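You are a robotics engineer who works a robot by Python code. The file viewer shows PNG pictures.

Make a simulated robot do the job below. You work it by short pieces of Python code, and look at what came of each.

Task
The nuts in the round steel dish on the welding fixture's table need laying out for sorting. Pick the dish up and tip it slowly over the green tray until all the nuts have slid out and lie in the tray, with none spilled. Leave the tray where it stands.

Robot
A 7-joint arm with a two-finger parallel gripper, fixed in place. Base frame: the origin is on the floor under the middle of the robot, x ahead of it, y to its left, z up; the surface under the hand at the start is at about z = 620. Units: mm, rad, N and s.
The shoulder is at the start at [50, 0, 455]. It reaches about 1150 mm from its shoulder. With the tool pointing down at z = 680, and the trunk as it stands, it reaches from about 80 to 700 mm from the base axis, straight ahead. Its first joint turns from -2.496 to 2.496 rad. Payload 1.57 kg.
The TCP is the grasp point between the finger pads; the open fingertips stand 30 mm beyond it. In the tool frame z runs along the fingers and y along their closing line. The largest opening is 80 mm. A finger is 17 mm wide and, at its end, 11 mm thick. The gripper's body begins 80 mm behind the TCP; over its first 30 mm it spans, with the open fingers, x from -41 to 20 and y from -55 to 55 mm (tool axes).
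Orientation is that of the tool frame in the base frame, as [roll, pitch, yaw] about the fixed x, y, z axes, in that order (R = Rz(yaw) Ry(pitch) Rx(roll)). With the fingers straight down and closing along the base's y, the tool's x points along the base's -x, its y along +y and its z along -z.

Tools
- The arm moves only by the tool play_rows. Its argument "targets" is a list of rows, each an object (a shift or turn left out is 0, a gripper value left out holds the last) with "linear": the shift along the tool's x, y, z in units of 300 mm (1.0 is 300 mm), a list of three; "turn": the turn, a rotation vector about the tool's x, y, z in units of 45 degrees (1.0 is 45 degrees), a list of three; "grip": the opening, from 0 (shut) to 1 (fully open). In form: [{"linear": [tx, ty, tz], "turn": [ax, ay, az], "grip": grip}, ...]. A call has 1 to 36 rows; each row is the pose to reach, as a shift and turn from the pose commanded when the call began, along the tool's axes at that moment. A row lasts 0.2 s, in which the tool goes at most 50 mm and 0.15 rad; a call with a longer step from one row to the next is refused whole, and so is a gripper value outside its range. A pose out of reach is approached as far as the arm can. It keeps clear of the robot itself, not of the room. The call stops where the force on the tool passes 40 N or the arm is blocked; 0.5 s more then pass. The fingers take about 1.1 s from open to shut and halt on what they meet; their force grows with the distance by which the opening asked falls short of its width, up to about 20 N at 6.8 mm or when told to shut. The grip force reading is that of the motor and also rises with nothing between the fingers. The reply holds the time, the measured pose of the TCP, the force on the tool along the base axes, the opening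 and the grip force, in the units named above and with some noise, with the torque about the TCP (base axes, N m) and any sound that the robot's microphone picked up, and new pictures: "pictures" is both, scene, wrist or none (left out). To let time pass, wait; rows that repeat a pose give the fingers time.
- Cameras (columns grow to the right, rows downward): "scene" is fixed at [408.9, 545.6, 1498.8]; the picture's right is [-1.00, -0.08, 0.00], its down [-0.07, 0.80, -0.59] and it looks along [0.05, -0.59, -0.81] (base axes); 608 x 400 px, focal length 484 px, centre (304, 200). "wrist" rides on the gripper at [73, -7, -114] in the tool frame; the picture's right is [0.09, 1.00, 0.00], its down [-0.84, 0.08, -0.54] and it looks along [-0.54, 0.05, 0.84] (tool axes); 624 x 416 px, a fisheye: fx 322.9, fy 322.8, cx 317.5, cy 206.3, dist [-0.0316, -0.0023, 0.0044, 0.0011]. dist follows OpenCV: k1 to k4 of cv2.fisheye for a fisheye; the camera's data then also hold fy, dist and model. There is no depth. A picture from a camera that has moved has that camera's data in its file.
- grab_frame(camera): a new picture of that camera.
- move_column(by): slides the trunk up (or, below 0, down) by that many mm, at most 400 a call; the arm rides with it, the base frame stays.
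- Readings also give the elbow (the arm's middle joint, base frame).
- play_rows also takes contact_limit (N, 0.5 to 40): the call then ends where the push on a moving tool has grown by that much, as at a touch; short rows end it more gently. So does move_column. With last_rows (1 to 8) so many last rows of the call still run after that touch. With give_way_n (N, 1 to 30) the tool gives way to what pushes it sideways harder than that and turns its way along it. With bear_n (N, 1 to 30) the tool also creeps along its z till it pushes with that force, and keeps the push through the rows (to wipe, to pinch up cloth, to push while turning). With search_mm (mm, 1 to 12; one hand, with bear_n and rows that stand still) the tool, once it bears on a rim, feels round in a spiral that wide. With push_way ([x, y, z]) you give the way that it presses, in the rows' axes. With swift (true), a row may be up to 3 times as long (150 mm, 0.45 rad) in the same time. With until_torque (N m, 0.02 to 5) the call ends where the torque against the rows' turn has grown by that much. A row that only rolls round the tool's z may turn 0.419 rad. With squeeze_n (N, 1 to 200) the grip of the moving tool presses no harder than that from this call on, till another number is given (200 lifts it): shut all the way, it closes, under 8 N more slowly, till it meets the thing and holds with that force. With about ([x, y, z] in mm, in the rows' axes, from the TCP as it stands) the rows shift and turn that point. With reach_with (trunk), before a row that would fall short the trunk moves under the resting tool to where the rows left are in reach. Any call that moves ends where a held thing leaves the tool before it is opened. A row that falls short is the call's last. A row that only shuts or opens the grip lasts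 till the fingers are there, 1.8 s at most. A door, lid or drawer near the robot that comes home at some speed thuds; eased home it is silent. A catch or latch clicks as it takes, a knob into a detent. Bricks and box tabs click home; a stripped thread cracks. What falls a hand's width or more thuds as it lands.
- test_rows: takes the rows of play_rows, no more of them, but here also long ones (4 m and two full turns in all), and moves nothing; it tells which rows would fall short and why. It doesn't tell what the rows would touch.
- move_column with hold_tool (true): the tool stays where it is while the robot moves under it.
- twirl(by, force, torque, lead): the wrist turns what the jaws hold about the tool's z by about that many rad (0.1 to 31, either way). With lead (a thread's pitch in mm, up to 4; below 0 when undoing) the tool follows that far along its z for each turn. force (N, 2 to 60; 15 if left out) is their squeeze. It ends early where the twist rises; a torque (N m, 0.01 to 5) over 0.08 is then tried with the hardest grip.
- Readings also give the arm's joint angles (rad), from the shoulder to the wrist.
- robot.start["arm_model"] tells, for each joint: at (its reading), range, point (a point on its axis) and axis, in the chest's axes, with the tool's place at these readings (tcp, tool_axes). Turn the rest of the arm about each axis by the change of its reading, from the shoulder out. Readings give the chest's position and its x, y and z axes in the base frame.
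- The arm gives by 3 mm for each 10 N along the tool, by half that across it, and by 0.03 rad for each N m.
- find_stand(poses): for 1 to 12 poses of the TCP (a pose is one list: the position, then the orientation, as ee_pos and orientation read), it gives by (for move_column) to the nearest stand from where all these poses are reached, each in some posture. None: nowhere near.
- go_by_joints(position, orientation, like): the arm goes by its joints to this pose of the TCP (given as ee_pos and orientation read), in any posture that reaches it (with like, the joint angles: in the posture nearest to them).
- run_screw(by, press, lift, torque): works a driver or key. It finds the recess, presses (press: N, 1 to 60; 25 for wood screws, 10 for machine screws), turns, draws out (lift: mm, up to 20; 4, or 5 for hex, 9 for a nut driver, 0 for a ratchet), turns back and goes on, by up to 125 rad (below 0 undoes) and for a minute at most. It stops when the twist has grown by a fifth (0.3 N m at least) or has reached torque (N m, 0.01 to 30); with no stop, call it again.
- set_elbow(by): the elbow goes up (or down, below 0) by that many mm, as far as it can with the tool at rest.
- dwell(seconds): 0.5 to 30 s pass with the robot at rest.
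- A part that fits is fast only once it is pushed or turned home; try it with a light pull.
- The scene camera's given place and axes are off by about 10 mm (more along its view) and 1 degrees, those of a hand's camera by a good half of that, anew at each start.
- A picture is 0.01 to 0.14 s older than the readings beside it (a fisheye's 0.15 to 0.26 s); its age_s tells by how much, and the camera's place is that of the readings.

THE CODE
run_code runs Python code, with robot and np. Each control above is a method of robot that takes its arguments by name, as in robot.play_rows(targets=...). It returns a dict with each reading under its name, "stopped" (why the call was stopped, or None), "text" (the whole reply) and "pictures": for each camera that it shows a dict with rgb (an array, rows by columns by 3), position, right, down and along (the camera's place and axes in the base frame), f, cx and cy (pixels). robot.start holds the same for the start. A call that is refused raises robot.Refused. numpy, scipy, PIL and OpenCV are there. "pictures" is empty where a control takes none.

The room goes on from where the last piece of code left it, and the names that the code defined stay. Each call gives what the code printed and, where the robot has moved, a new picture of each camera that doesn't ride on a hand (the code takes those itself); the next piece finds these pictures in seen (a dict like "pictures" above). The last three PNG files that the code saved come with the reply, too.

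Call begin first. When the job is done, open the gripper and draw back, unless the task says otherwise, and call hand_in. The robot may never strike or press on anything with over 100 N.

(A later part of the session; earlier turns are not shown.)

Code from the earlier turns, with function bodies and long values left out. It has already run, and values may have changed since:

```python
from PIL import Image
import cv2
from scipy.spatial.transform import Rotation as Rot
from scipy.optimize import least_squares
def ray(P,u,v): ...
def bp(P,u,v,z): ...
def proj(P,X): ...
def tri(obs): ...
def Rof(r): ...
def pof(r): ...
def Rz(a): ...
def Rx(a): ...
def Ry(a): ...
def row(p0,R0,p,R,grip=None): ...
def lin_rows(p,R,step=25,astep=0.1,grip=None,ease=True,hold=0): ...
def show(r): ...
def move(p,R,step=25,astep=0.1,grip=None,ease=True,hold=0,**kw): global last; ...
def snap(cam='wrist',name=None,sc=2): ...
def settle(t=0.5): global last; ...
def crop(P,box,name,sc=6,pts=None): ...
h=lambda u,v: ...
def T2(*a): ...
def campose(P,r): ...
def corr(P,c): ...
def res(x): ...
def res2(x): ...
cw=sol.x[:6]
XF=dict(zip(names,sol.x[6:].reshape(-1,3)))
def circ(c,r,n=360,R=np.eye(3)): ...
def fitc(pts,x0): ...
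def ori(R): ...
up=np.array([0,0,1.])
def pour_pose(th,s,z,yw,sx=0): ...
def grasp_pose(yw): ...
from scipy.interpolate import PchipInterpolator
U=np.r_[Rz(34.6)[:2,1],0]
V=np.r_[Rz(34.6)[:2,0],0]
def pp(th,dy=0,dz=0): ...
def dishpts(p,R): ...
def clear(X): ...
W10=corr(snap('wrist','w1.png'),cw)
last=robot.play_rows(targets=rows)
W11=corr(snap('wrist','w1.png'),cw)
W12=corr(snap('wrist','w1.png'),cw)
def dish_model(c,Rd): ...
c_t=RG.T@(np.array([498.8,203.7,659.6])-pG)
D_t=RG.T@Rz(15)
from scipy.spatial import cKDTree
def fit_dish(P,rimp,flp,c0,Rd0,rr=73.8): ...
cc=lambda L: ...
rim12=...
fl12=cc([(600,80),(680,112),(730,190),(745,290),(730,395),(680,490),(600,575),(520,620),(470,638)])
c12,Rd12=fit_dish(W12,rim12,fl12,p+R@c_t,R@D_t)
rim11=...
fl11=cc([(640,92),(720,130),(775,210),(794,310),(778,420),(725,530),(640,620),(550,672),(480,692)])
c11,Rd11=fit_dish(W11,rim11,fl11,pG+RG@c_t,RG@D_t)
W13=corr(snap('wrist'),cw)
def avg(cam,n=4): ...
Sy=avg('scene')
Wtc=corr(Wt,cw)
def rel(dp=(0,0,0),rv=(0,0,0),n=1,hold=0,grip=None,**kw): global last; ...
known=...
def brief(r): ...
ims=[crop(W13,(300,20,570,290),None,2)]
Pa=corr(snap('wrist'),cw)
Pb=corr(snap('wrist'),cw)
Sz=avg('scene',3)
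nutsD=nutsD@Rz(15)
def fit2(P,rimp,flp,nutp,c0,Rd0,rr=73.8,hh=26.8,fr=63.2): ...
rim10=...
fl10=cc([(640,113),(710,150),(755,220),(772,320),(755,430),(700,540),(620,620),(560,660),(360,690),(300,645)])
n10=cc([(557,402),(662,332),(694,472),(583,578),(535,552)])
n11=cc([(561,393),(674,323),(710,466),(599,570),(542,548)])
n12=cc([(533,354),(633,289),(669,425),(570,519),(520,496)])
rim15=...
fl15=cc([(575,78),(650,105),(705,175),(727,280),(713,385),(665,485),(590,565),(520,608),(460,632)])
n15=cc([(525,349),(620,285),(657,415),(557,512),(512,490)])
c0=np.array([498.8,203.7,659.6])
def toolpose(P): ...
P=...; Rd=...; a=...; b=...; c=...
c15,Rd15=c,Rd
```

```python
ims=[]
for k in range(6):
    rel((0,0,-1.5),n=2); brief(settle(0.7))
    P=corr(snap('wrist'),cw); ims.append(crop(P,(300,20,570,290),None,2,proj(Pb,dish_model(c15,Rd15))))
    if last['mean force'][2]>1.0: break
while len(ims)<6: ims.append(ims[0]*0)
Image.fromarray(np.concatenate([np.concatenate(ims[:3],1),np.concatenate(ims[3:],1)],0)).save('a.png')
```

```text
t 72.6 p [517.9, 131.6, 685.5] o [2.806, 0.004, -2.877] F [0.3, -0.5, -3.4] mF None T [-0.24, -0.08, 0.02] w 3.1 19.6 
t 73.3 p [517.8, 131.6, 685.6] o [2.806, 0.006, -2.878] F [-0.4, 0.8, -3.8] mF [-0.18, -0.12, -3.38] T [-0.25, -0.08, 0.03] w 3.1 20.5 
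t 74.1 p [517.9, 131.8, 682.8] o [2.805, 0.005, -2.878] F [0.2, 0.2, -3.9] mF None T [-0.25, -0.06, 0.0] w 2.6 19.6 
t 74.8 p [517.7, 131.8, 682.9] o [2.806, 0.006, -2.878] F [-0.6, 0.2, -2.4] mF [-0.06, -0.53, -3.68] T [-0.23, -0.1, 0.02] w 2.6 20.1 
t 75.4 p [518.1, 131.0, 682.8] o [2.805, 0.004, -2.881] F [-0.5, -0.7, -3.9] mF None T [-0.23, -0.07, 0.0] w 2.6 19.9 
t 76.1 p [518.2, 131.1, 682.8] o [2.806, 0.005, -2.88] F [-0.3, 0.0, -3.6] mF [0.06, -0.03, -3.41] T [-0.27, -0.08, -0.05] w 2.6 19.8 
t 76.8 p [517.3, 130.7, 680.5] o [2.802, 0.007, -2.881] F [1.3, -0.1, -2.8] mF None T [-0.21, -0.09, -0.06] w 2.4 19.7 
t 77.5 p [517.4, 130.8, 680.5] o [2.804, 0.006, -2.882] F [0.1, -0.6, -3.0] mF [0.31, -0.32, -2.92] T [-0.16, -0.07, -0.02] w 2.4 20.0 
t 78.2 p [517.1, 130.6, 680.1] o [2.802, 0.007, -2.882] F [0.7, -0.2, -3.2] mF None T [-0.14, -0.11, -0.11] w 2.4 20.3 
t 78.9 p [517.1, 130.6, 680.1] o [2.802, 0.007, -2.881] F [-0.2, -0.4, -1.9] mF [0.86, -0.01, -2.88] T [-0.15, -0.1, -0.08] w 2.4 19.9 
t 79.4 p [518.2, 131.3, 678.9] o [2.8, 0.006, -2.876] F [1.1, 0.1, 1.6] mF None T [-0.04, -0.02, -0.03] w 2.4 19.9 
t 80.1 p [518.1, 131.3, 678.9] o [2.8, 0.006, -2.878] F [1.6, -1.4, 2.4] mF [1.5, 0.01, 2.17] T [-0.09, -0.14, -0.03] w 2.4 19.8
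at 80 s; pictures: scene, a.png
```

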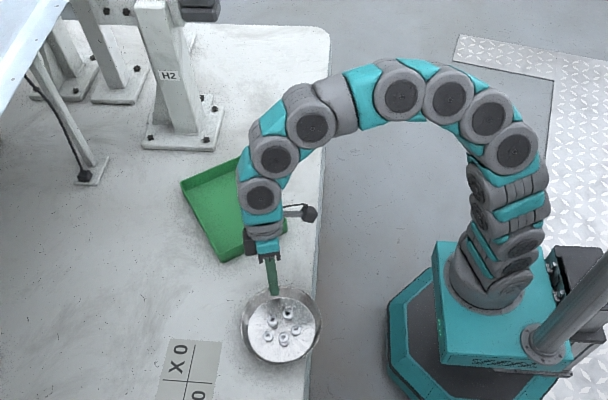

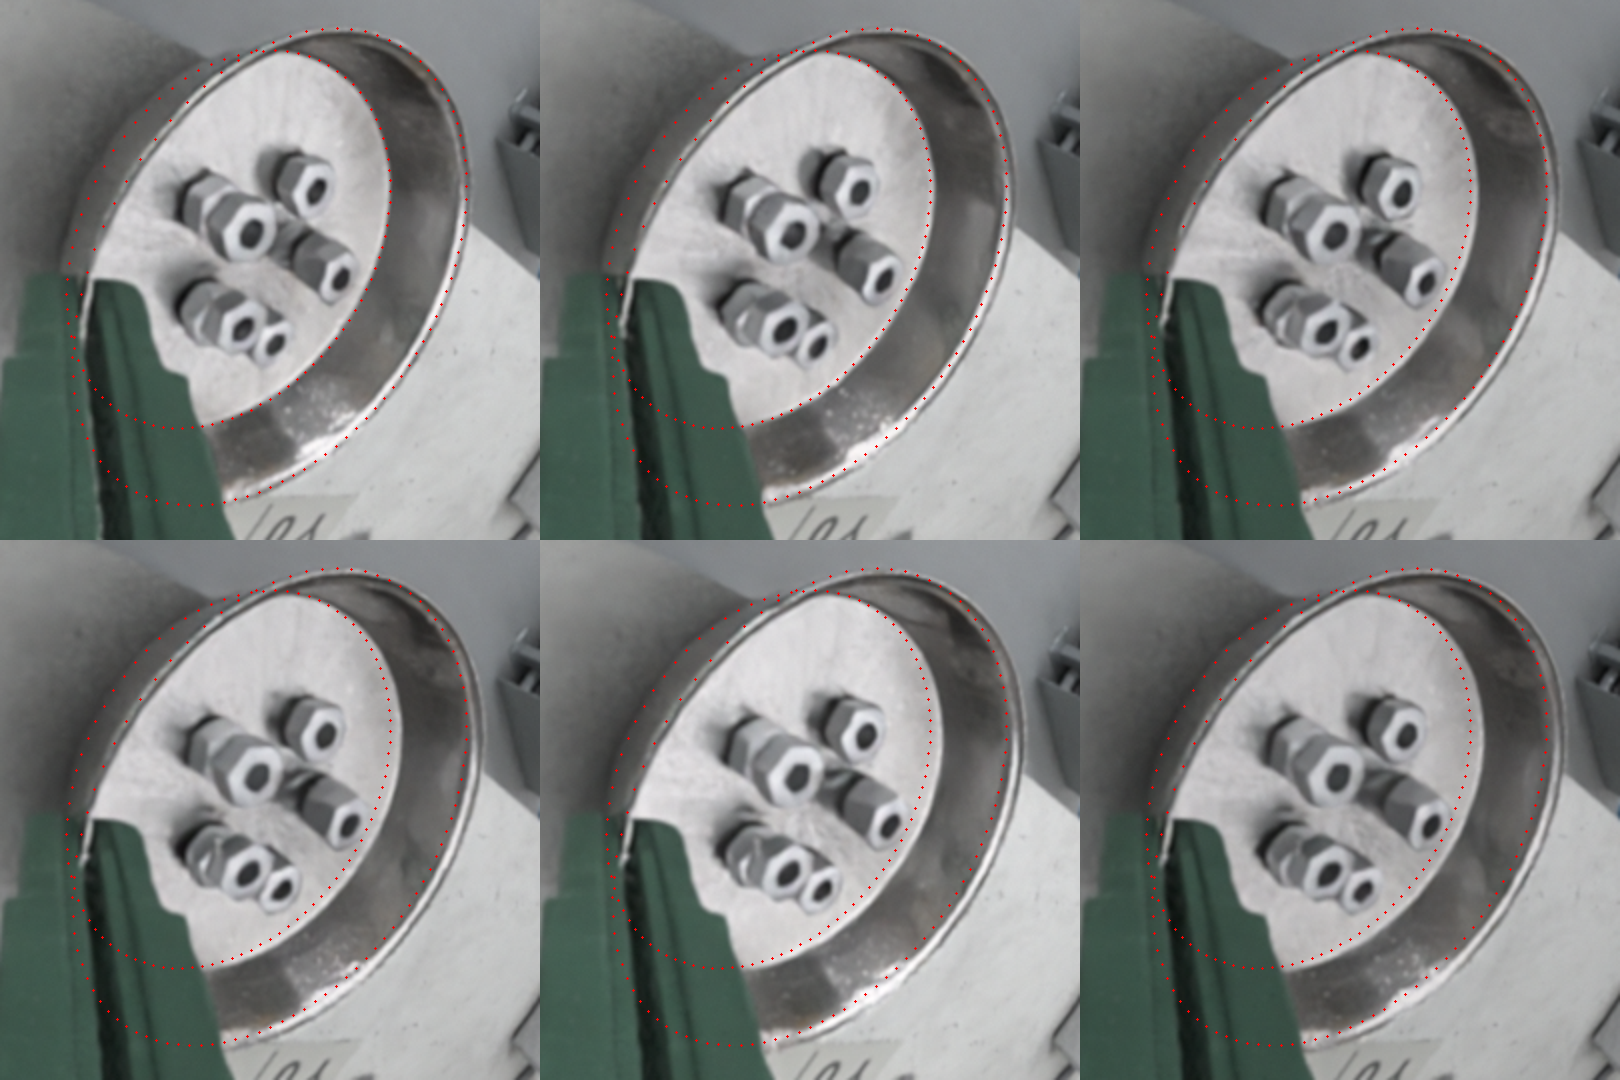

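```python
rows=[{'linear':[0,0,0],'turn':[0,0,0],'grip':float(x)} for x in (0.06,0.12,0.18,0.24,0.24)]
last=robot.play_rows(targets=rows); brief(last); brief(settle(1.0))
W16=corr(snap('wrist'),cw)
crop(W16,(250,20,624,300),'a.png',3);
```

```text
t 82.7 p [517.1, 131.1, 677.9] o [2.8, 0.004, -2.881] F [-0.8, 0.1, -0.2] mF [0.31, -0.35, 0.39] T [0.03, -0.01, 0.0] w 18.7 0.1 
t 83.7 p [517.3, 131.1, 677.9] o [2.8, 0.004, -2.881] F [-0.1, 0.2, -0.9] mF [-0.08, -0.23, 0.33] T [-0.01, 0.0, 0.03] w 18.7 0.0
at 84 s; pictures: scene, a.png
```

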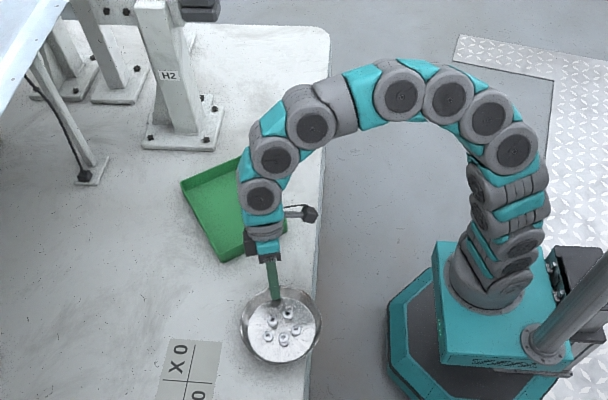

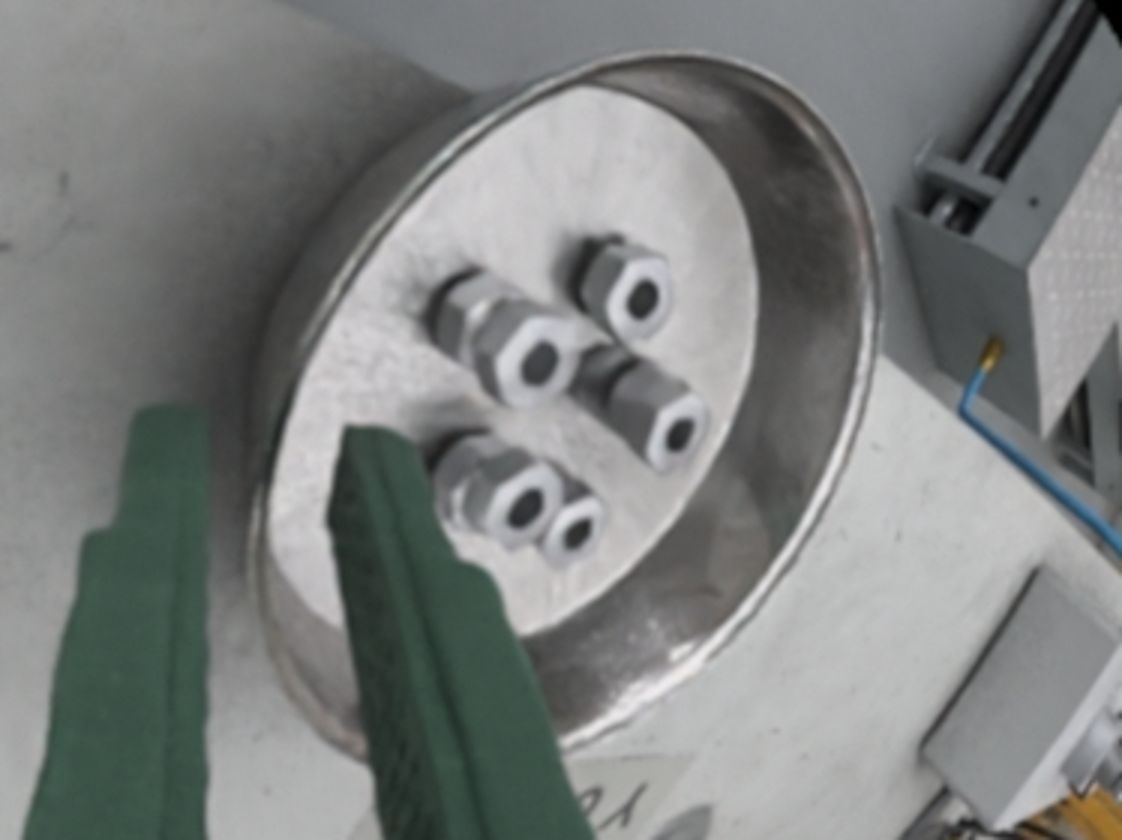

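```python
from scipy.ndimage import map_coordinates, gaussian_filter
rim16=cc([(262,490),(300,362),(355,262),(440,160),(560,78),(670,50),(770,72),(850,165),(882,290),(868,410),(815,535),(730,650),(620,728),(570,752),(250,570),(285,690)])
fl16=cc([(590,86),(680,118),(735,185),(758,295),(742,405),(690,505),(610,590),(540,632),(320,618)])
n16=cc([(540,364),(643,298),(679,435),(579,530),(527,507)])
c16,Rd16,_=fit2(W16,rim16,fl16,n16,c0,Rz(15))
def track(P,c,Rd,nuts=True,verbose=True):
    G=gaussian_filter(P['rgb'].astype(float).mean(2),0.7); rgb=P['rgb'].astype(float)
    green=(rgb[...,1]-0.5*(rgb[...,0]+rgb[...,2]))>10; green=cv2.dilate(green.astype(np.uint8),np.ones((9,9),np.uint8))>0
    for it,win in enumerate((9,5,3)):
        C=circ(c-Rd[:,2]*26.8,63.2,72,Rd); uv=proj(P,C); cen=proj(P,c-Rd[:,2]*26.8)[0]
        rimpoly=proj(P,circ(c,70,72,Rd)).astype(np.float32)
        flp=[];rp=[]
        for i in range(72):
            if cv2.pointPolygonTest(rimpoly,tuple(map(float,uv[i])),True)<4: continue
            T=uv[(i+1)%72]-uv[i-1];n=np.array([T[1],-T[0]])/np.linalg.norm(T)
            if n@(uv[i]-cen)<0:n=-n
            s=np.arange(-win,win+.01,.25);pts=uv[i]+s[:,None]*n
            if green[np.clip(pts[:,1].astype(int),0,415),np.clip(pts[:,0].astype(int),0,623)].any(): continue
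            v=map_coordinates(G,[pts[:,1],pts[:,0]],order=1);d=-np.gradient(v,.25);k=d.argmax()
            if d[k]>6: flp.append(pts[k])
        uv=proj(P,circ(c,72,72,Rd)); cen=proj(P,c)[0]; flpoly=proj(P,C).astype(np.float32)
        for i in range(72):
            if cv2.pointPolygonTest(flpoly,tuple(map(float,uv[i])),True)<3: continue
            T=uv[(i+1)%72]-uv[i-1];n=np.array([T[1],-T[0]])/np.linalg.norm(T)
            if n@(uv[i]-cen)<0:n=-n
            s=np.arange(-win,win+.01,.25);pts=uv[i]+s[:,None]*n
            if green[np.clip(pts[:,1].astype(int),0,415),np.clip(pts[:,0].astype(int),0,623)].any(): continue
            v=map_coordinates(G,[pts[:,1],pts[:,0]],order=1);d=-np.gradient(v,.25);k=d.argmax()
            if d[k]>6: rp.append(pts[k])
        npx=None
        if nuts:
            npx=[]
            for q in proj(P,c+nutsD@Rd.T):
                for j in range(5):
                    yy,xx=np.mgrid[int(q[1])-8:int(q[1])+10,int(q[0])-8:int(q[0])+10]
                    w=np.clip(110-G[yy,xx],0,None)*(np.hypot(xx-q[0],yy-q[1])<7)
                    if w.sum()>0: q=np.array([(w*xx).sum(),(w*yy).sum()])/w.sum()
                npx.append(q)
            npx=np.array(npx)
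        import io,contextlib
        with contextlib.redirect_stdout(io.StringIO()): c,Rd,f=fit2(P,rp,flp,npx,c,Rd,rr=71.8)
    p_,R_=toolpose(P)
    C=(circ(c,72.8,720,Rd)-p_)@R_; k=np.argmin(np.abs(C[:,0])+1000*(C[:,1]>60)); nt=R_.T@Rd[:,2]
    if verbose: print('  dish c',c.round(1),'n',Rd[:,2],'rim@grip',C[k].round(1),'lean %.1f roll %.1f rms %.2f'%(np.degrees(np.arctan2(nt[1],-nt[2])),np.degrees(np.arcsin(nt[0])),f.std()),len(rp),len(flp))
    return c,Rd
for P,c_,R_ in ((W10,c0+[0,0,2],Rz(15)),(W11,c11,Rd11),(W12,c12,Rd12),(Pb,c15,Rd15),(W16,c16,Rd16)): cT,RT=track(P,c_,R_)
rel(tuple(Rof(last)[:,2]*10.5),n=4,contact_limit=3); brief(settle())
P=corr(snap('wrist'),cw); cT,RT=track(P,cT,RT)
crop(P,(250,20,624,300),'a.png',3,proj(P,dish_model(cT,RT)));
```

```text
fit c [495.151 205.587 661.394] normal [-0.007  0.007  1.   ] rms 0.9712582639780629
  dish c [498.2 204.2 659.8] n [-0.011  0.001  1.   ] rim@grip [0.3 1.  6.1] lean 22.0 roll 0.4 rms 1.15 13 35
  dish c [497.7 202.4 660.4] n [-0.003 -0.007  1.   ] rim@grip [ 0.2 -1.   5. ] lean 19.4 roll 0.0 rms 0.37 8 36
  dish c [494.7 206.9 660.7] n [-0.005  0.034  0.999] rim@grip [-0.2 -0.8 20.9] lean 21.1 roll -0.5 rms 0.72 10 36
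  dish c [494.3 208.2 661.9] n [-0.019  0.073  0.997] rim@grip [-0.3 -0.5 20.8] lean 23.5 roll -0.3 rms 0.70 10 35
  dish c [495.8 206.5 659.2] n [-0.005  0.006  1.   ] rim@grip [-0.  -0.5 19.7] lean 19.9 roll -0.0 rms 0.69 12 35
t 85.0 p [516.1, 136.3, 668.3] o [2.8, 0.004, -2.881] F [0.4, -1.2, 0.4] mF None T [-0.02, 0.02, 0.02] w 18.7 0.2 
t 85.5 p [515.9, 136.4, 668.3] o [2.8, 0.004, -2.881] F [0.2, 0.2, -0.5] mF [0.01, 0.13, 0.0] T [0.02, 0.0, 0.0] w 18.7 0.1 
  dish c [495.7 207.7 660.9] n [-0.009  0.003  1.   ] rim@grip [ 0.1 -1.2  8.8] lean 19.9 roll 0.2 rms 0.71 12 36
at 86 s; pictures: scene, a.png
```

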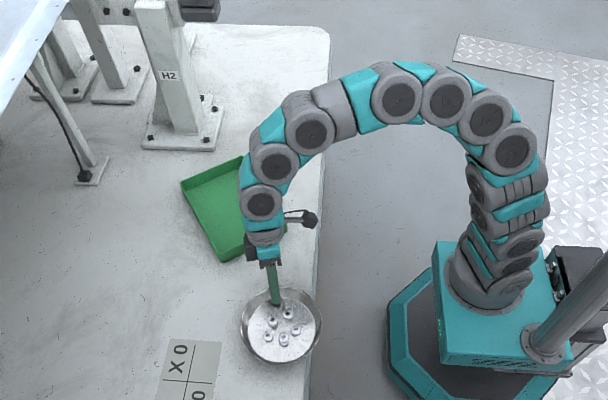

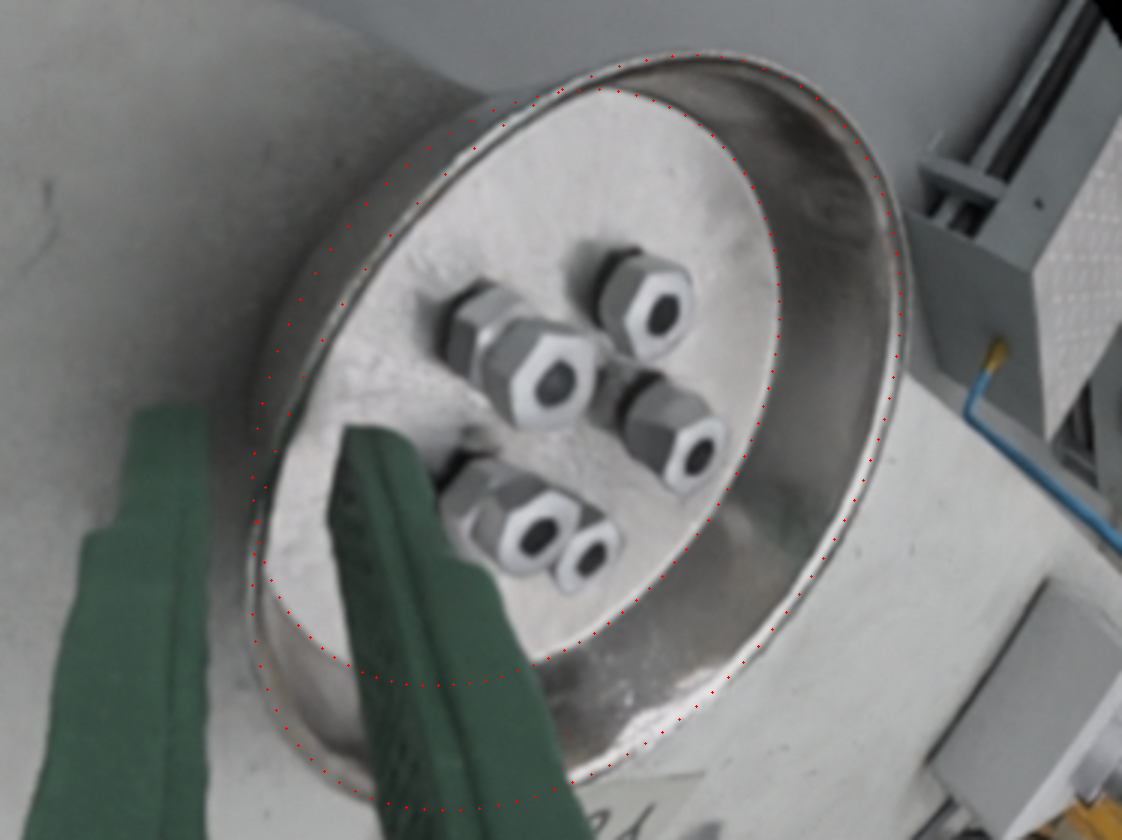

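```python
def close():
    global last
    rows=[{'linear':[0,0,0],'turn':[0,0,0],'grip':float(x)} for x in (0.18,0.14,0.1,0.06,0.0,0.0,0.0)]
    last=robot.play_rows(targets=rows); brief(last)
close(); brief(settle(0.7))
P=corr(snap('wrist'),cw); cT,RT=track(P,cT,RT)
for k in range(5):
    rel((0,0,2),n=2); brief(settle(0.6))
    P=corr(snap('wrist'),cw); cT,RT=track(P,cT,RT)
crop(P,(250,20,624,300),'a.png',3,proj(P,dish_model(cT,RT)));
```

```text
t 88.1 p [516.1, 136.4, 668.0] o [2.802, 0.001, -2.882] F [-0.8, -0.5, 0.0] mF [-0.02, -0.22, -0.17] T [-0.23, -0.05, 0.03] w 2.4 19.7 
t 88.8 p [516.1, 136.4, 668.0] o [2.802, 0.001, -2.882] F [-0.1, 0.2, -0.3] mF [-0.16, -0.02, 0.31] T [-0.17, -0.04, 0.03] w 2.4 19.9 
  dish c [494.3 208.3 659.9] n [-0.004  0.004  1.   ] rim@grip [ 0.3 -0.6  8.7] lean 19.6 roll 0.3 rms 0.69 9 36
t 89.5 p [517.5, 135.2, 669.0] o [2.805, 0.0, -2.885] F [0.3, -0.1, -2.2] mF None T [-0.26, -0.07, 0.03] w 2.4 20.5 
t 90.1 p [517.4, 135.2, 669.1] o [2.802, 0.001, -2.884] F [-1.2, -0.5, -3.0] mF [0.23, -0.42, -2.4] T [-0.29, -0.07, 0.02] w 2.4 20.3 
  dish c [497.  206.4 661.7] n [-0.005  0.004  1.   ] rim@grip [ 0.2 -0.6  8.9] lean 19.6 roll 0.3 rms 0.70 9 36
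t 90.8 p [516.3, 134.2, 672.2] o [2.802, 0.0, -2.884] F [-0.5, -0.7, -3.7] mF None T [-0.28, -0.1, -0.03] w 2.4 19.6 
t 91.4 p [516.4, 134.2, 671.9] o [2.804, 0.001, -2.883] F [0.0, -0.3, -3.6] mF [-0.1, 0.29, -3.69] T [-0.26, -0.05, 0.01] w 2.4 20.2 
  dish c [495.2 206.4 661.7] n [-0.005  0.005  1.   ] rim@grip [ 0.2 -0.6  8.9] lean 19.6 roll 0.2 rms 0.69 9 36
t 92.0 p [517.9, 134.6, 671.2] o [2.804, 0.001, -2.883] F [-0.6, -0.2, -3.8] mF None T [-0.27, -0.05, 0.01] w 2.4 20.4 
t 92.6 p [517.8, 134.7, 671.1] o [2.804, 0.001, -2.883] F [-0.3, -0.3, -4.0] mF [0.15, 0.69, -3.83] T [-0.23, -0.06, -0.01] w 2.4 19.7 
  dish c [496.  206.3 662.6] n [-0.005  0.005  1.   ] rim@grip [ 0.2 -0.6  8.9] lean 19.6 roll 0.2 rms 0.70 9 36
t 93.3 p [516.1, 134.5, 674.6] o [2.804, 0.001, -2.883] F [0.7, -0.3, -4.2] mF None T [-0.31, -0.1, 0.01] w 2.4 19.7 
t 93.9 p [516.1, 134.5, 674.5] o [2.804, 0.001, -2.883] F [0.1, 0.4, -3.3] mF [0.11, -0.58, -3.75] T [-0.31, -0.1, 0.0] w 2.4 20.5 
  dish c [495.3 207.3 665.9] n [-0.004  0.005  1.   ] rim@grip [ 0.2 -0.6  8.7] lean 19.7 roll 0.2 rms 0.71 9 36
t 94.9 p [516.9, 134.1, 677.1] o [2.804, 0.001, -2.883] F [-0.7, 0.4, -3.5] mF None T [-0.26, -0.06, -0.03] w 2.4 20.4 
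t 95.5 p [516.6, 134.2, 676.8] o [2.804, 0.001, -2.883] F [0.8, 1.0, -2.6] mF [-0.12, 0.04, -3.51] T [-0.29, -0.08, 0.01] w 2.4 20.0 
  dish c [495.3 206.  670.2] n [-0.005  0.007  1.   ] rim@grip [ 0.2 -0.6  8.8] lean 19.7 roll 0.2 rms 0.70 9 36
at 96 s; pictures: scene, a.png
```

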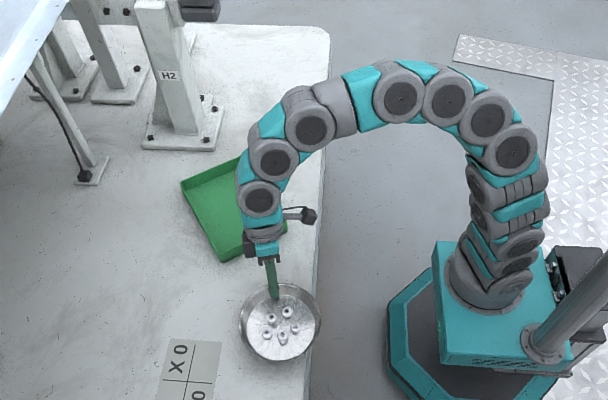

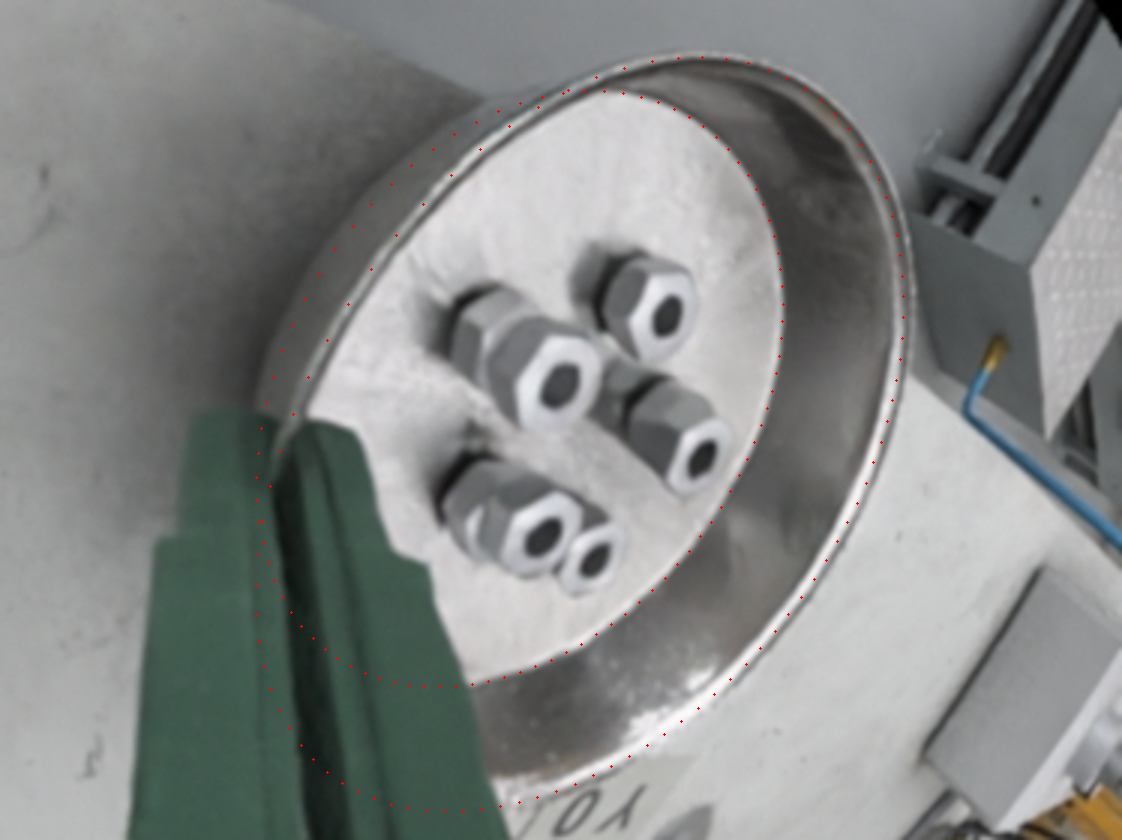

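```python
def trk(nuts=True,name=None):
    global cT,RT,c_t,D_t
    P=corr(snap('wrist'),cw); p_,R_=toolpose(P)
    cT,RT=track(P,p_+R_@c_t,R_@D_t,nuts)
    if name: crop(P,(250,20,624,300),name,3,proj(P,dish_model(cT,RT)))
    return P
p_,R_=toolpose(P); c_t=R_.T@(cT-p_); D_t=R_.T@RT; print(c_t)
pG2=np.array([516.1,136.4,668.0]); RG2=Rof(last)
def move(p,R,step=25,astep=0.1,grip=None,ease=True,hold=0,**kw):
    global last
    last=robot.play_rows(targets=lin_rows(p,R,step,astep,grip,ease,hold),**kw); brief(last); return last
move(pof(last)+[0,0,10],RG2,step=2,hold=1); brief(settle(1.0)); trk()
move(pof(last)+[25,-10,0],RG2,step=6,hold=1); brief(settle(3.0)); trk()
move(pof(last)+[0,0,40],RG2,step=5,hold=1); brief(settle(1.0)); P=trk(name='a.png')
```

```text
[ 1.601 67.954 33.244]
t 97.4 p [516.1, 133.9, 688.8] o [2.804, 0.001, -2.883] F [-0.6, -0.1, -3.9] mF None T [-0.24, -0.06, 0.0] w 2.4 20.0 
t 98.4 p [516.2, 133.9, 688.7] o [2.804, 0.001, -2.883] F [0.1, 0.4, -3.6] mF [0.1, 0.04, -3.96] T [-0.28, -0.03, 0.0] w 2.4 19.3 
  dish c [494.9 205.5 679.9] n [-0.005  0.005  1.   ] rim@grip [ 0.3 -0.6  8.5] lean 19.7 roll 0.2 rms 0.70 9 36
t 100.1 p [542.1, 125.5, 688.2] o [2.804, 0.003, -2.883] F [-0.1, 0.5, -3.7] mF None T [-0.27, -0.06, -0.01] w 2.4 20.7 
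t 103.1 p [541.9, 125.5, 688.0] o [2.804, 0.001, -2.883] F [0.7, -0.1, -4.2] mF [-0.08, 0.07, -3.75] T [-0.26, -0.09, -0.02] w 2.4 20.3 
  dish c [521.  197.4 680.3] n [-0.006  0.007  1.   ] rim@grip [ 0.3 -0.6  8.6] lean 19.7 roll 0.2 rms 0.70 9 36
t 106.0 p [542.7, 124.3, 727.3] o [2.804, 0.001, -2.883] F [0.5, -0.2, -4.0] mF None T [-0.28, -0.04, 0.02] w 2.4 20.1 
t 107.0 p [542.3, 123.9, 727.4] o [2.804, 0.001, -2.883] F [0.0, -0.3, -3.5] mF [-0.16, -0.1, -3.75] T [-0.28, -0.09, 0.0] w 2.4 19.7 
  dish c [519.8 196.7 719.8] n [-0.005  0.005  1.   ] rim@grip [-0.3 -0.6  8.7] lean 19.7 roll 0.2 rms 0.71 9 36
at 107 s; pictures: scene, a.png
```

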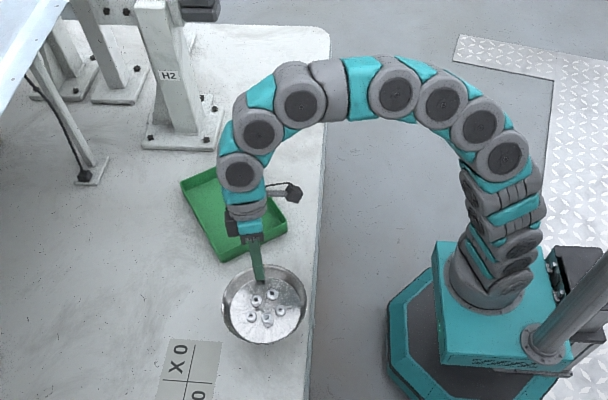

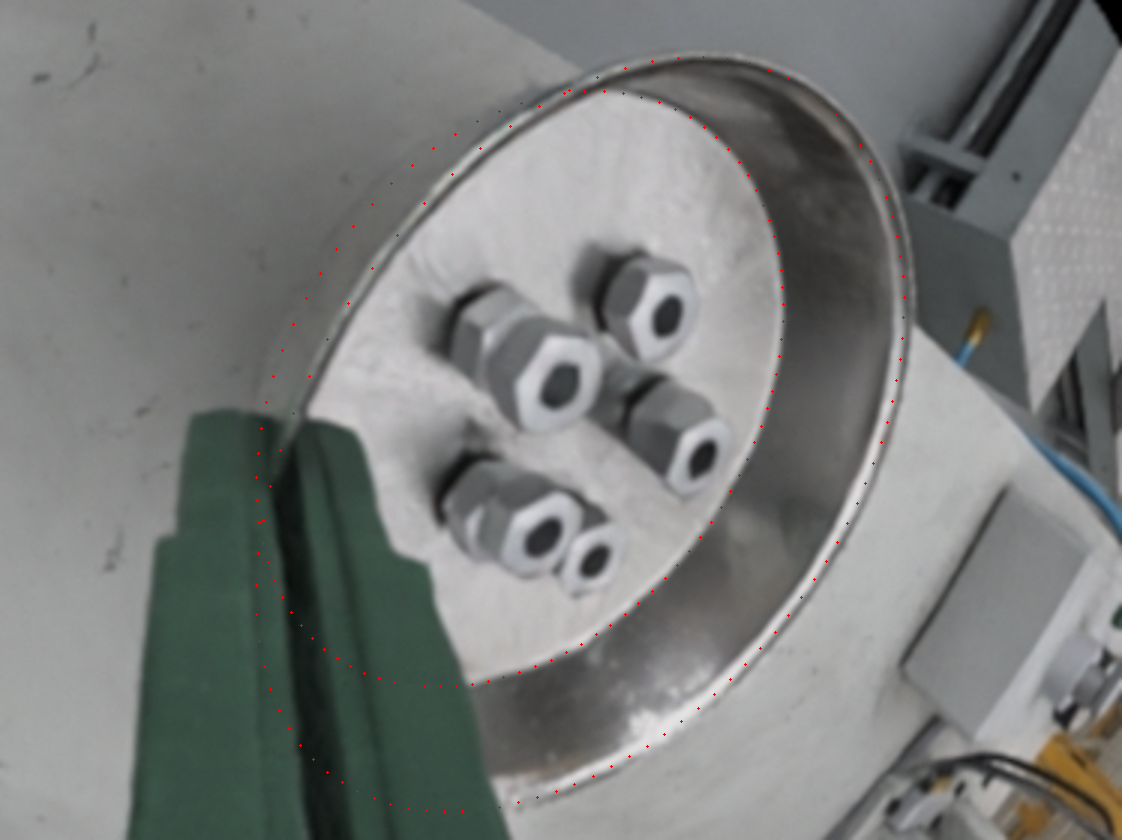

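```python
n_t=D_t[:,2]; x_=np.array([-1.,0,0]); x_-=n_t*(x_@n_t); x_/=np.linalg.norm(x_)
Dp=np.c_[x_,np.cross(n_t,x_),n_t]; lip_t=c_t+Dp[:,1]*74.5; print(Dp,lip_t)
TC=np.array([631.5,-60,0])
sched=np.array([
[0,-17,58,20,724],
[20,-17,44,16,702],
[40,-11,25,8,682],
[60,4,8,0,666],
[75,18,-4,0,656],
[90,30,-12,0,650],
[105,34.6,-20,0,650],
[118,34.6,-25,0,653],
[130,34.6,-25,0,672]])
SP=PchipInterpolator(sched[:,0],sched[:,1:])
def pp(th,dy=0,dz=0,du=0):
    yw,u,v,z=SP(th); Rd=Rz(yw+dy)@Rx(-th); R=Rd@Dp.T
    L=TC+U*(u+du)+V*v+up*(z+dz)
    return L-R@lip_t,R
def dishpts(p,R):
    Rd=R@Dp; c=p+R@c_t
    return np.concatenate([circ(c-Rd[:,2]*d,r,120,Rd) for d,r in [(0,75),(7,73),(14,71),(21,69),(28,67),(34,67),(40,67),(40,55),(40,40),(40,20)]])
for th in range(0,131,10):
    p,R=pp(th); print(th,p,clear(dishpts(p,R)),'wrist',p-R[:,2]*200)
p0,R0=pof(last),Rof(last)
pm=(p0+pp(0)[0])/2; Rm=Rz(-1)@Dp.T
for dy in (0,-5,5):
    poses=[(pm,Rm)]+[pp(th,dy) for th in range(0,131,10)]
    print(dy,robot.test_rows(targets=[row(p0,R0,p,R) for p,R in poses])['text'])
move(pm,Rm,step=8,astep=0.03); brief(settle()); P=trk(name='a.png'); print(last['elbow'],last['joint angles'])
```

```text
[[-1.     0.     0.003]
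 [ 0.001  0.942  0.336]
 [-0.003  0.336 -0.942]] [  1.601 138.117  58.305]
0 [ 572.821 -144.527  732.443] (np.float64(24.0), np.float64(60.0)) wrist [ 553.774 -209.058  920.799]
10 [ 576.258 -147.136  747.053] (np.float64(23.4), np.float64(50.6)) wrist [ 567.072 -179.41   944.23 ]
20 [ 580.962 -146.928  761.131] (np.float64(21.6), np.float64(43.0)) wrist [ 581.936 -145.972  961.139]
30 [ 590.895 -145.935  773.76 ] (np.float64(18.6), np.float64(36.7)) wrist [ 600.862 -111.427  970.521]
40 [ 604.644 -142.425  784.687] (np.float64(15.4), np.float64(32.2)) wrist [618.552 -74.293 972.222]
50 [ 619.259 -134.468  793.685] (np.float64(12.7), np.float64(29.6)) wrist [627.869 -33.791 966.297]
60 [ 633.294 -120.67   799.857] (np.float64(12.9), np.float64(28.5)) wrist [624.912   8.541 952.301]
70 [ 643.317 -102.024  802.45 ] (np.float64(16.7), np.float64(28.3)) wrist [608.305  47.929 930.093]
80 [643.7   -81.387 802.216] (np.float64(22.3), np.float64(28.8)) wrist [577.695  79.405 901.181]
90 [635.504 -61.751 799.69 ] (np.float64(23.3), np.float64(25.5)) wrist [541.89  101.696 866.97 ]
100 [623.671 -45.043 795.95 ] (np.float64(22.9), np.float64(25.5)) wrist [514.237 118.979 829.5  ]
110 [612.037 -28.916 788.284] (np.float64(22.5), np.float64(26.0)) wrist [499.    136.087 787.084]
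120 [600.385 -12.026 779.766] (np.float64(23.9), np.float64(29.9)) wrist [489.192 150.305 743.854]
130 [588.727   4.873 781.242] (np.float64(35.3), np.float64(47.6)) wrist [482.773 159.61  711.709]
0 every row is in reach
-5 every row is in reach
5 every row is in reach
t 112.3 p [557.8, -10.0, 730.1] o [2.79, -0.009, 3.127] F [-0.2, -0.1, -3.8] mF None T [-0.25, -0.02, 0.01] w 2.4 19.9 
t 112.8 p [557.8, -9.9, 730.1] o [2.79, -0.009, 3.129] F [0.0, 0.1, -3.4] mF [-0.26, -0.03, -3.86] T [-0.27, -0.02, -0.01] w 2.4 20.0 
  dish c [556.7  66.  722.8] n [ 0.002 -0.006  1.   ] rim@grip [-0.  -0.4  8.7] lean 19.8 roll 0.3 rms 0.67 6 36
[308.2, -101.4, 1014.6] [-0.23, 0.096, 0.291, 0.279, -0.218, 0.552, 0.03]
at 113 s; pictures: scene, a.png
```

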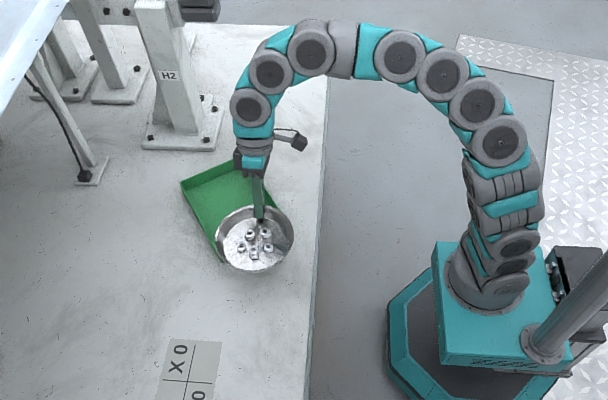

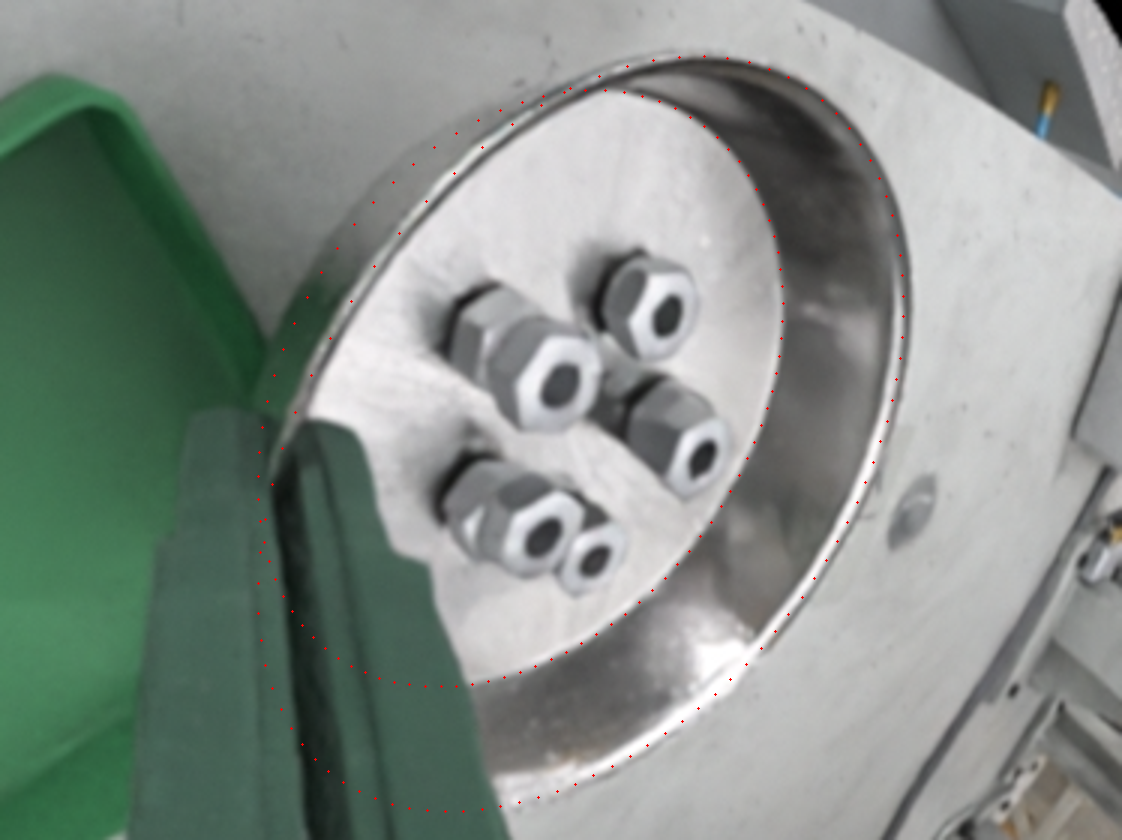

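```python
p,R=pp(4); move(p,R,step=7,astep=0.03); brief(settle()); P=trk(); print(last['elbow'],last['joint angles'])
S2=snap('scene','s.png')
def tilt(a,b,dth=0.8,fn=None,hold=1,**kw):
    "tip from a to b along the schedule, dth degrees per row"
    global last
    fn=fn or pp
    n=int(np.ceil(abs(b-a)/dth)); assert n+hold<=36
    p0,R0=fn(a)   # commanded pose
    rows=[row(p0,R0,*fn(t)) for t in np.linspace(a,b,n+1)[1:]]
    last=robot.play_rows(targets=rows+[rows[-1]]*hold,**kw); brief(last)
    p,R=pof(last),Rof(last); pe,Re=fn(b)
    L=p+R@lip_t-TC
    print('  tilt %.1f lip u %.1f v %.1f z %.1f'%(np.degrees(np.arccos((R@n_t)[2])),L@U,L@V,L[2]),'err',p-pe,'clear',clear(dishpts(p,R)),'q',last['joint angles'],'elbow',last['elbow'])
tilt(4,12); P=trk(name='a.png'); snap('wrist','w.png');
```

```text
t 119.3 p [573.8, -145.6, 738.9] o [2.874, 0.003, 2.845] F [-0.8, -0.7, -4.0] mF None T [-0.27, 0.07, 0.04] w 2.4 19.9 
t 119.8 p [574.2, -145.8, 738.8] o [2.873, 0.003, 2.845] F [0.7, 0.1, -3.9] mF [0.15, -0.58, -3.07] T [-0.24, 0.08, 0.0] w 2.4 19.6 
  dish c [593.5 -75.2 724.4] n [0.015 0.074 0.997] rim@grip [ 0.3 -0.4  9.2] lean 19.6 roll 0.3 rms 0.73 10 36
[305.1, -149.9, 1009.2] [-0.091, 0.122, 0.302, 0.225, -0.307, 0.579, 0.063]
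t 122.3 p [575.0, -146.6, 750.1] o [3.008, 0.007, 2.844] F [0.5, 0.3, -3.5] mF None T [-0.21, 0.08, 0.0] w 2.4 19.9 
  tilt 12.0 lip u 51.6 v 16.9 z 710.7 err [-2.091  0.731  0.166] clear (np.float64(22.4), np.float64(49.1)) q [-0.084, 0.131, 0.244, 0.216, -0.335, 0.593, 0.091] elbow [313.6, -122.0, 1023.0]
  dish c [593.5 -78.  726.2] n [0.051 0.201 0.979] rim@grip [-0.1 -0.6  9.1] lean 19.5 roll 0.2 rms 0.77 9 36
at 122 s; pictures: scene, s.png, a.png, w.png
```

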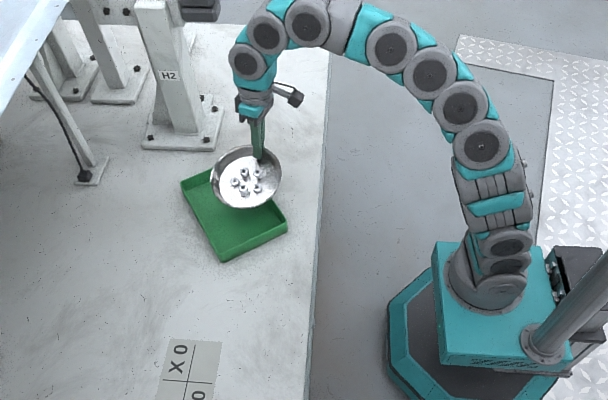

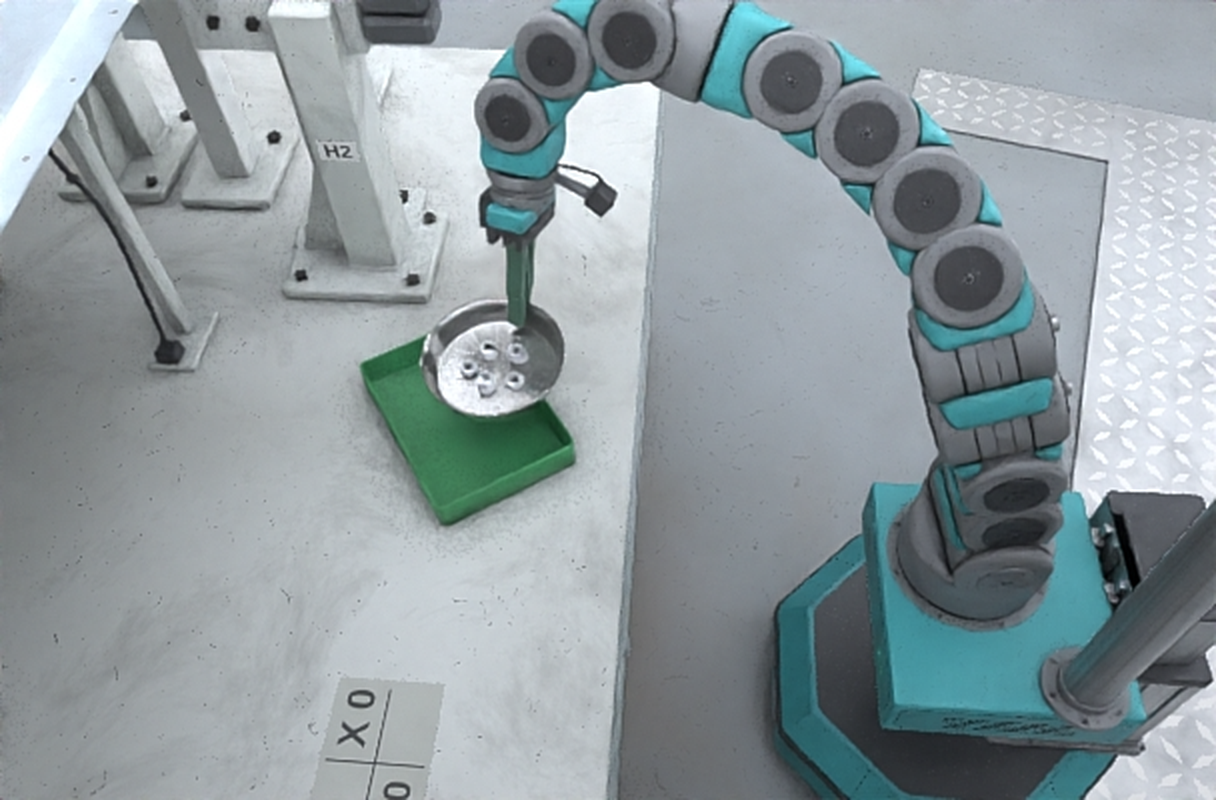

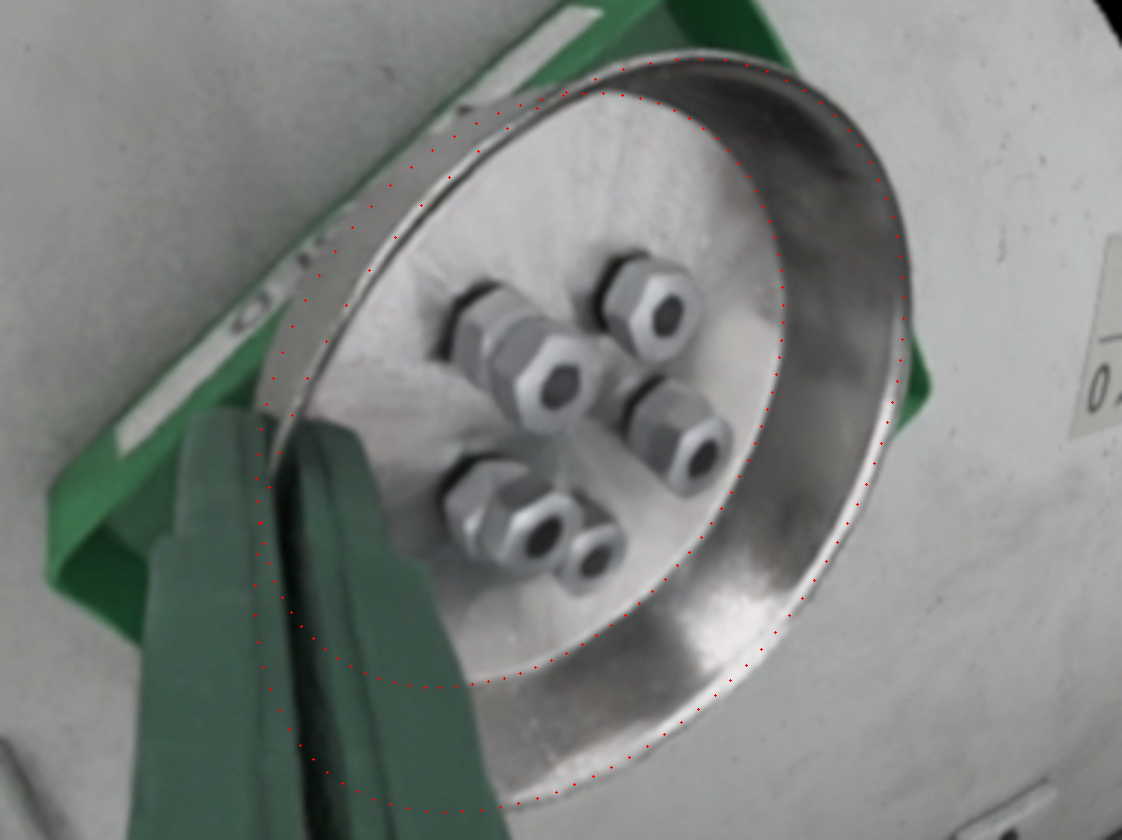

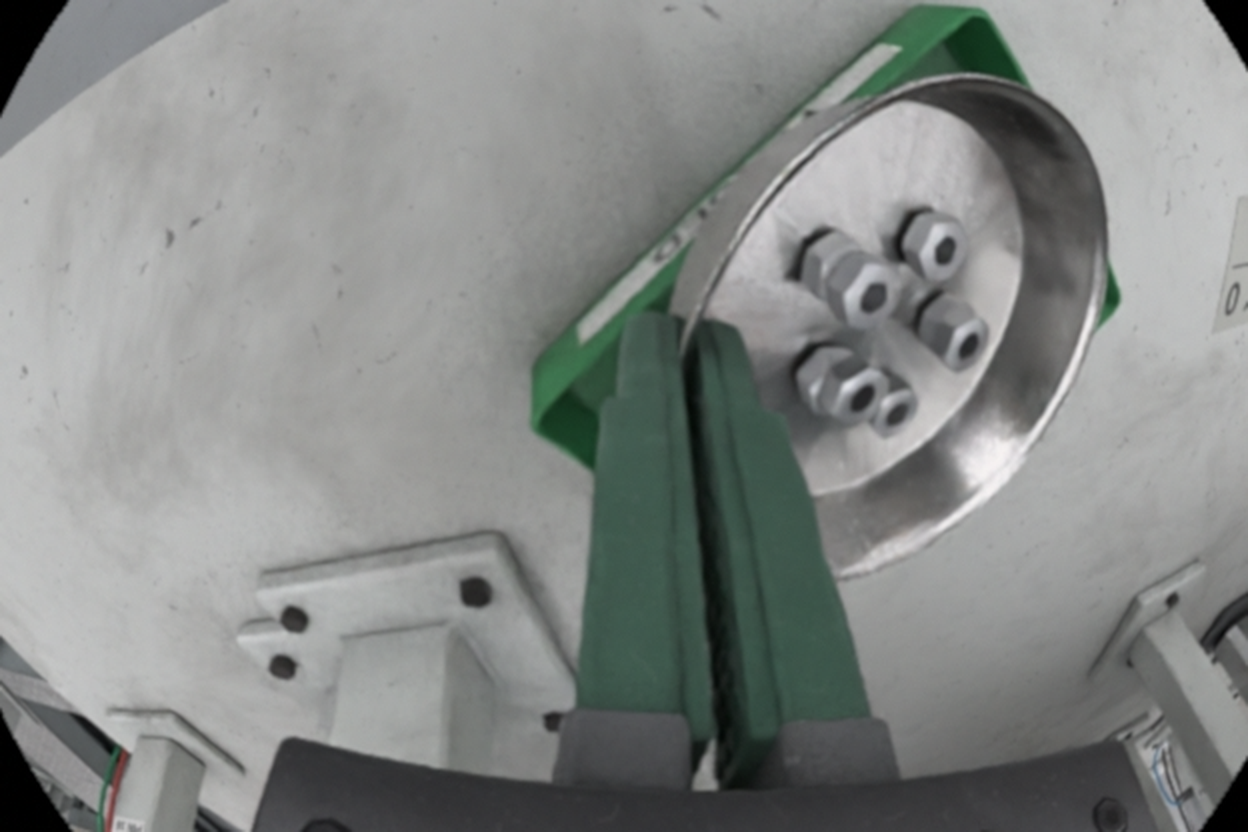

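```python
tilt(12,28,dth=0.6); P=snap('wrist','w1.png')
tilt(28,45,dth=0.6); P=trk(nuts=False,name='a.png'); 
Sx2=snap('scene'); crop(Sx2,(160,110,320,280),'b.png',6);
```

```text
t 127.9 p [587.7, -146.1, 770.3] o [-2.998, 0.002, 2.861] F [0.8, 0.0, -4.0] mF None T [-0.23, 0.03, 0.01] w 2.4 19.6 
  tilt 27.9 lip u 36.5 v 13.4 z 692.8 err [-0.658  0.05  -1.08 ] clear (np.float64(18.3), np.float64(37.0)) q [-0.07, 0.161, 0.127, 0.187, -0.398, 0.63, 0.103] elbow [346.5, -57.6, 1029.3]
t 134.0 p [611.1, -137.7, 789.2] o [-2.697, 0.003, 2.992] F [-0.6, -0.9, -3.9] mF None T [-0.13, 0.02, -0.01] w 2.4 19.9 
  tilt 45.1 lip u 21.1 v 6.3 z 677.2 err [-0.645  1.236 -0.296] clear (np.float64(13.7), np.float64(30.2)) q [-0.038, 0.187, 0.005, 0.173, -0.487, 0.639, 0.028] elbow [374.6, 9.3, 1019.3]
  dish c [615.8 -91.6 738. ] n [0.129 0.691 0.711] rim@grip [-0.2 -5.6  3.3] lean 19.1 roll -1.6 rms 1.49 9 28
at 134 s; pictures: scene, w1.png, a.png, b.png
```

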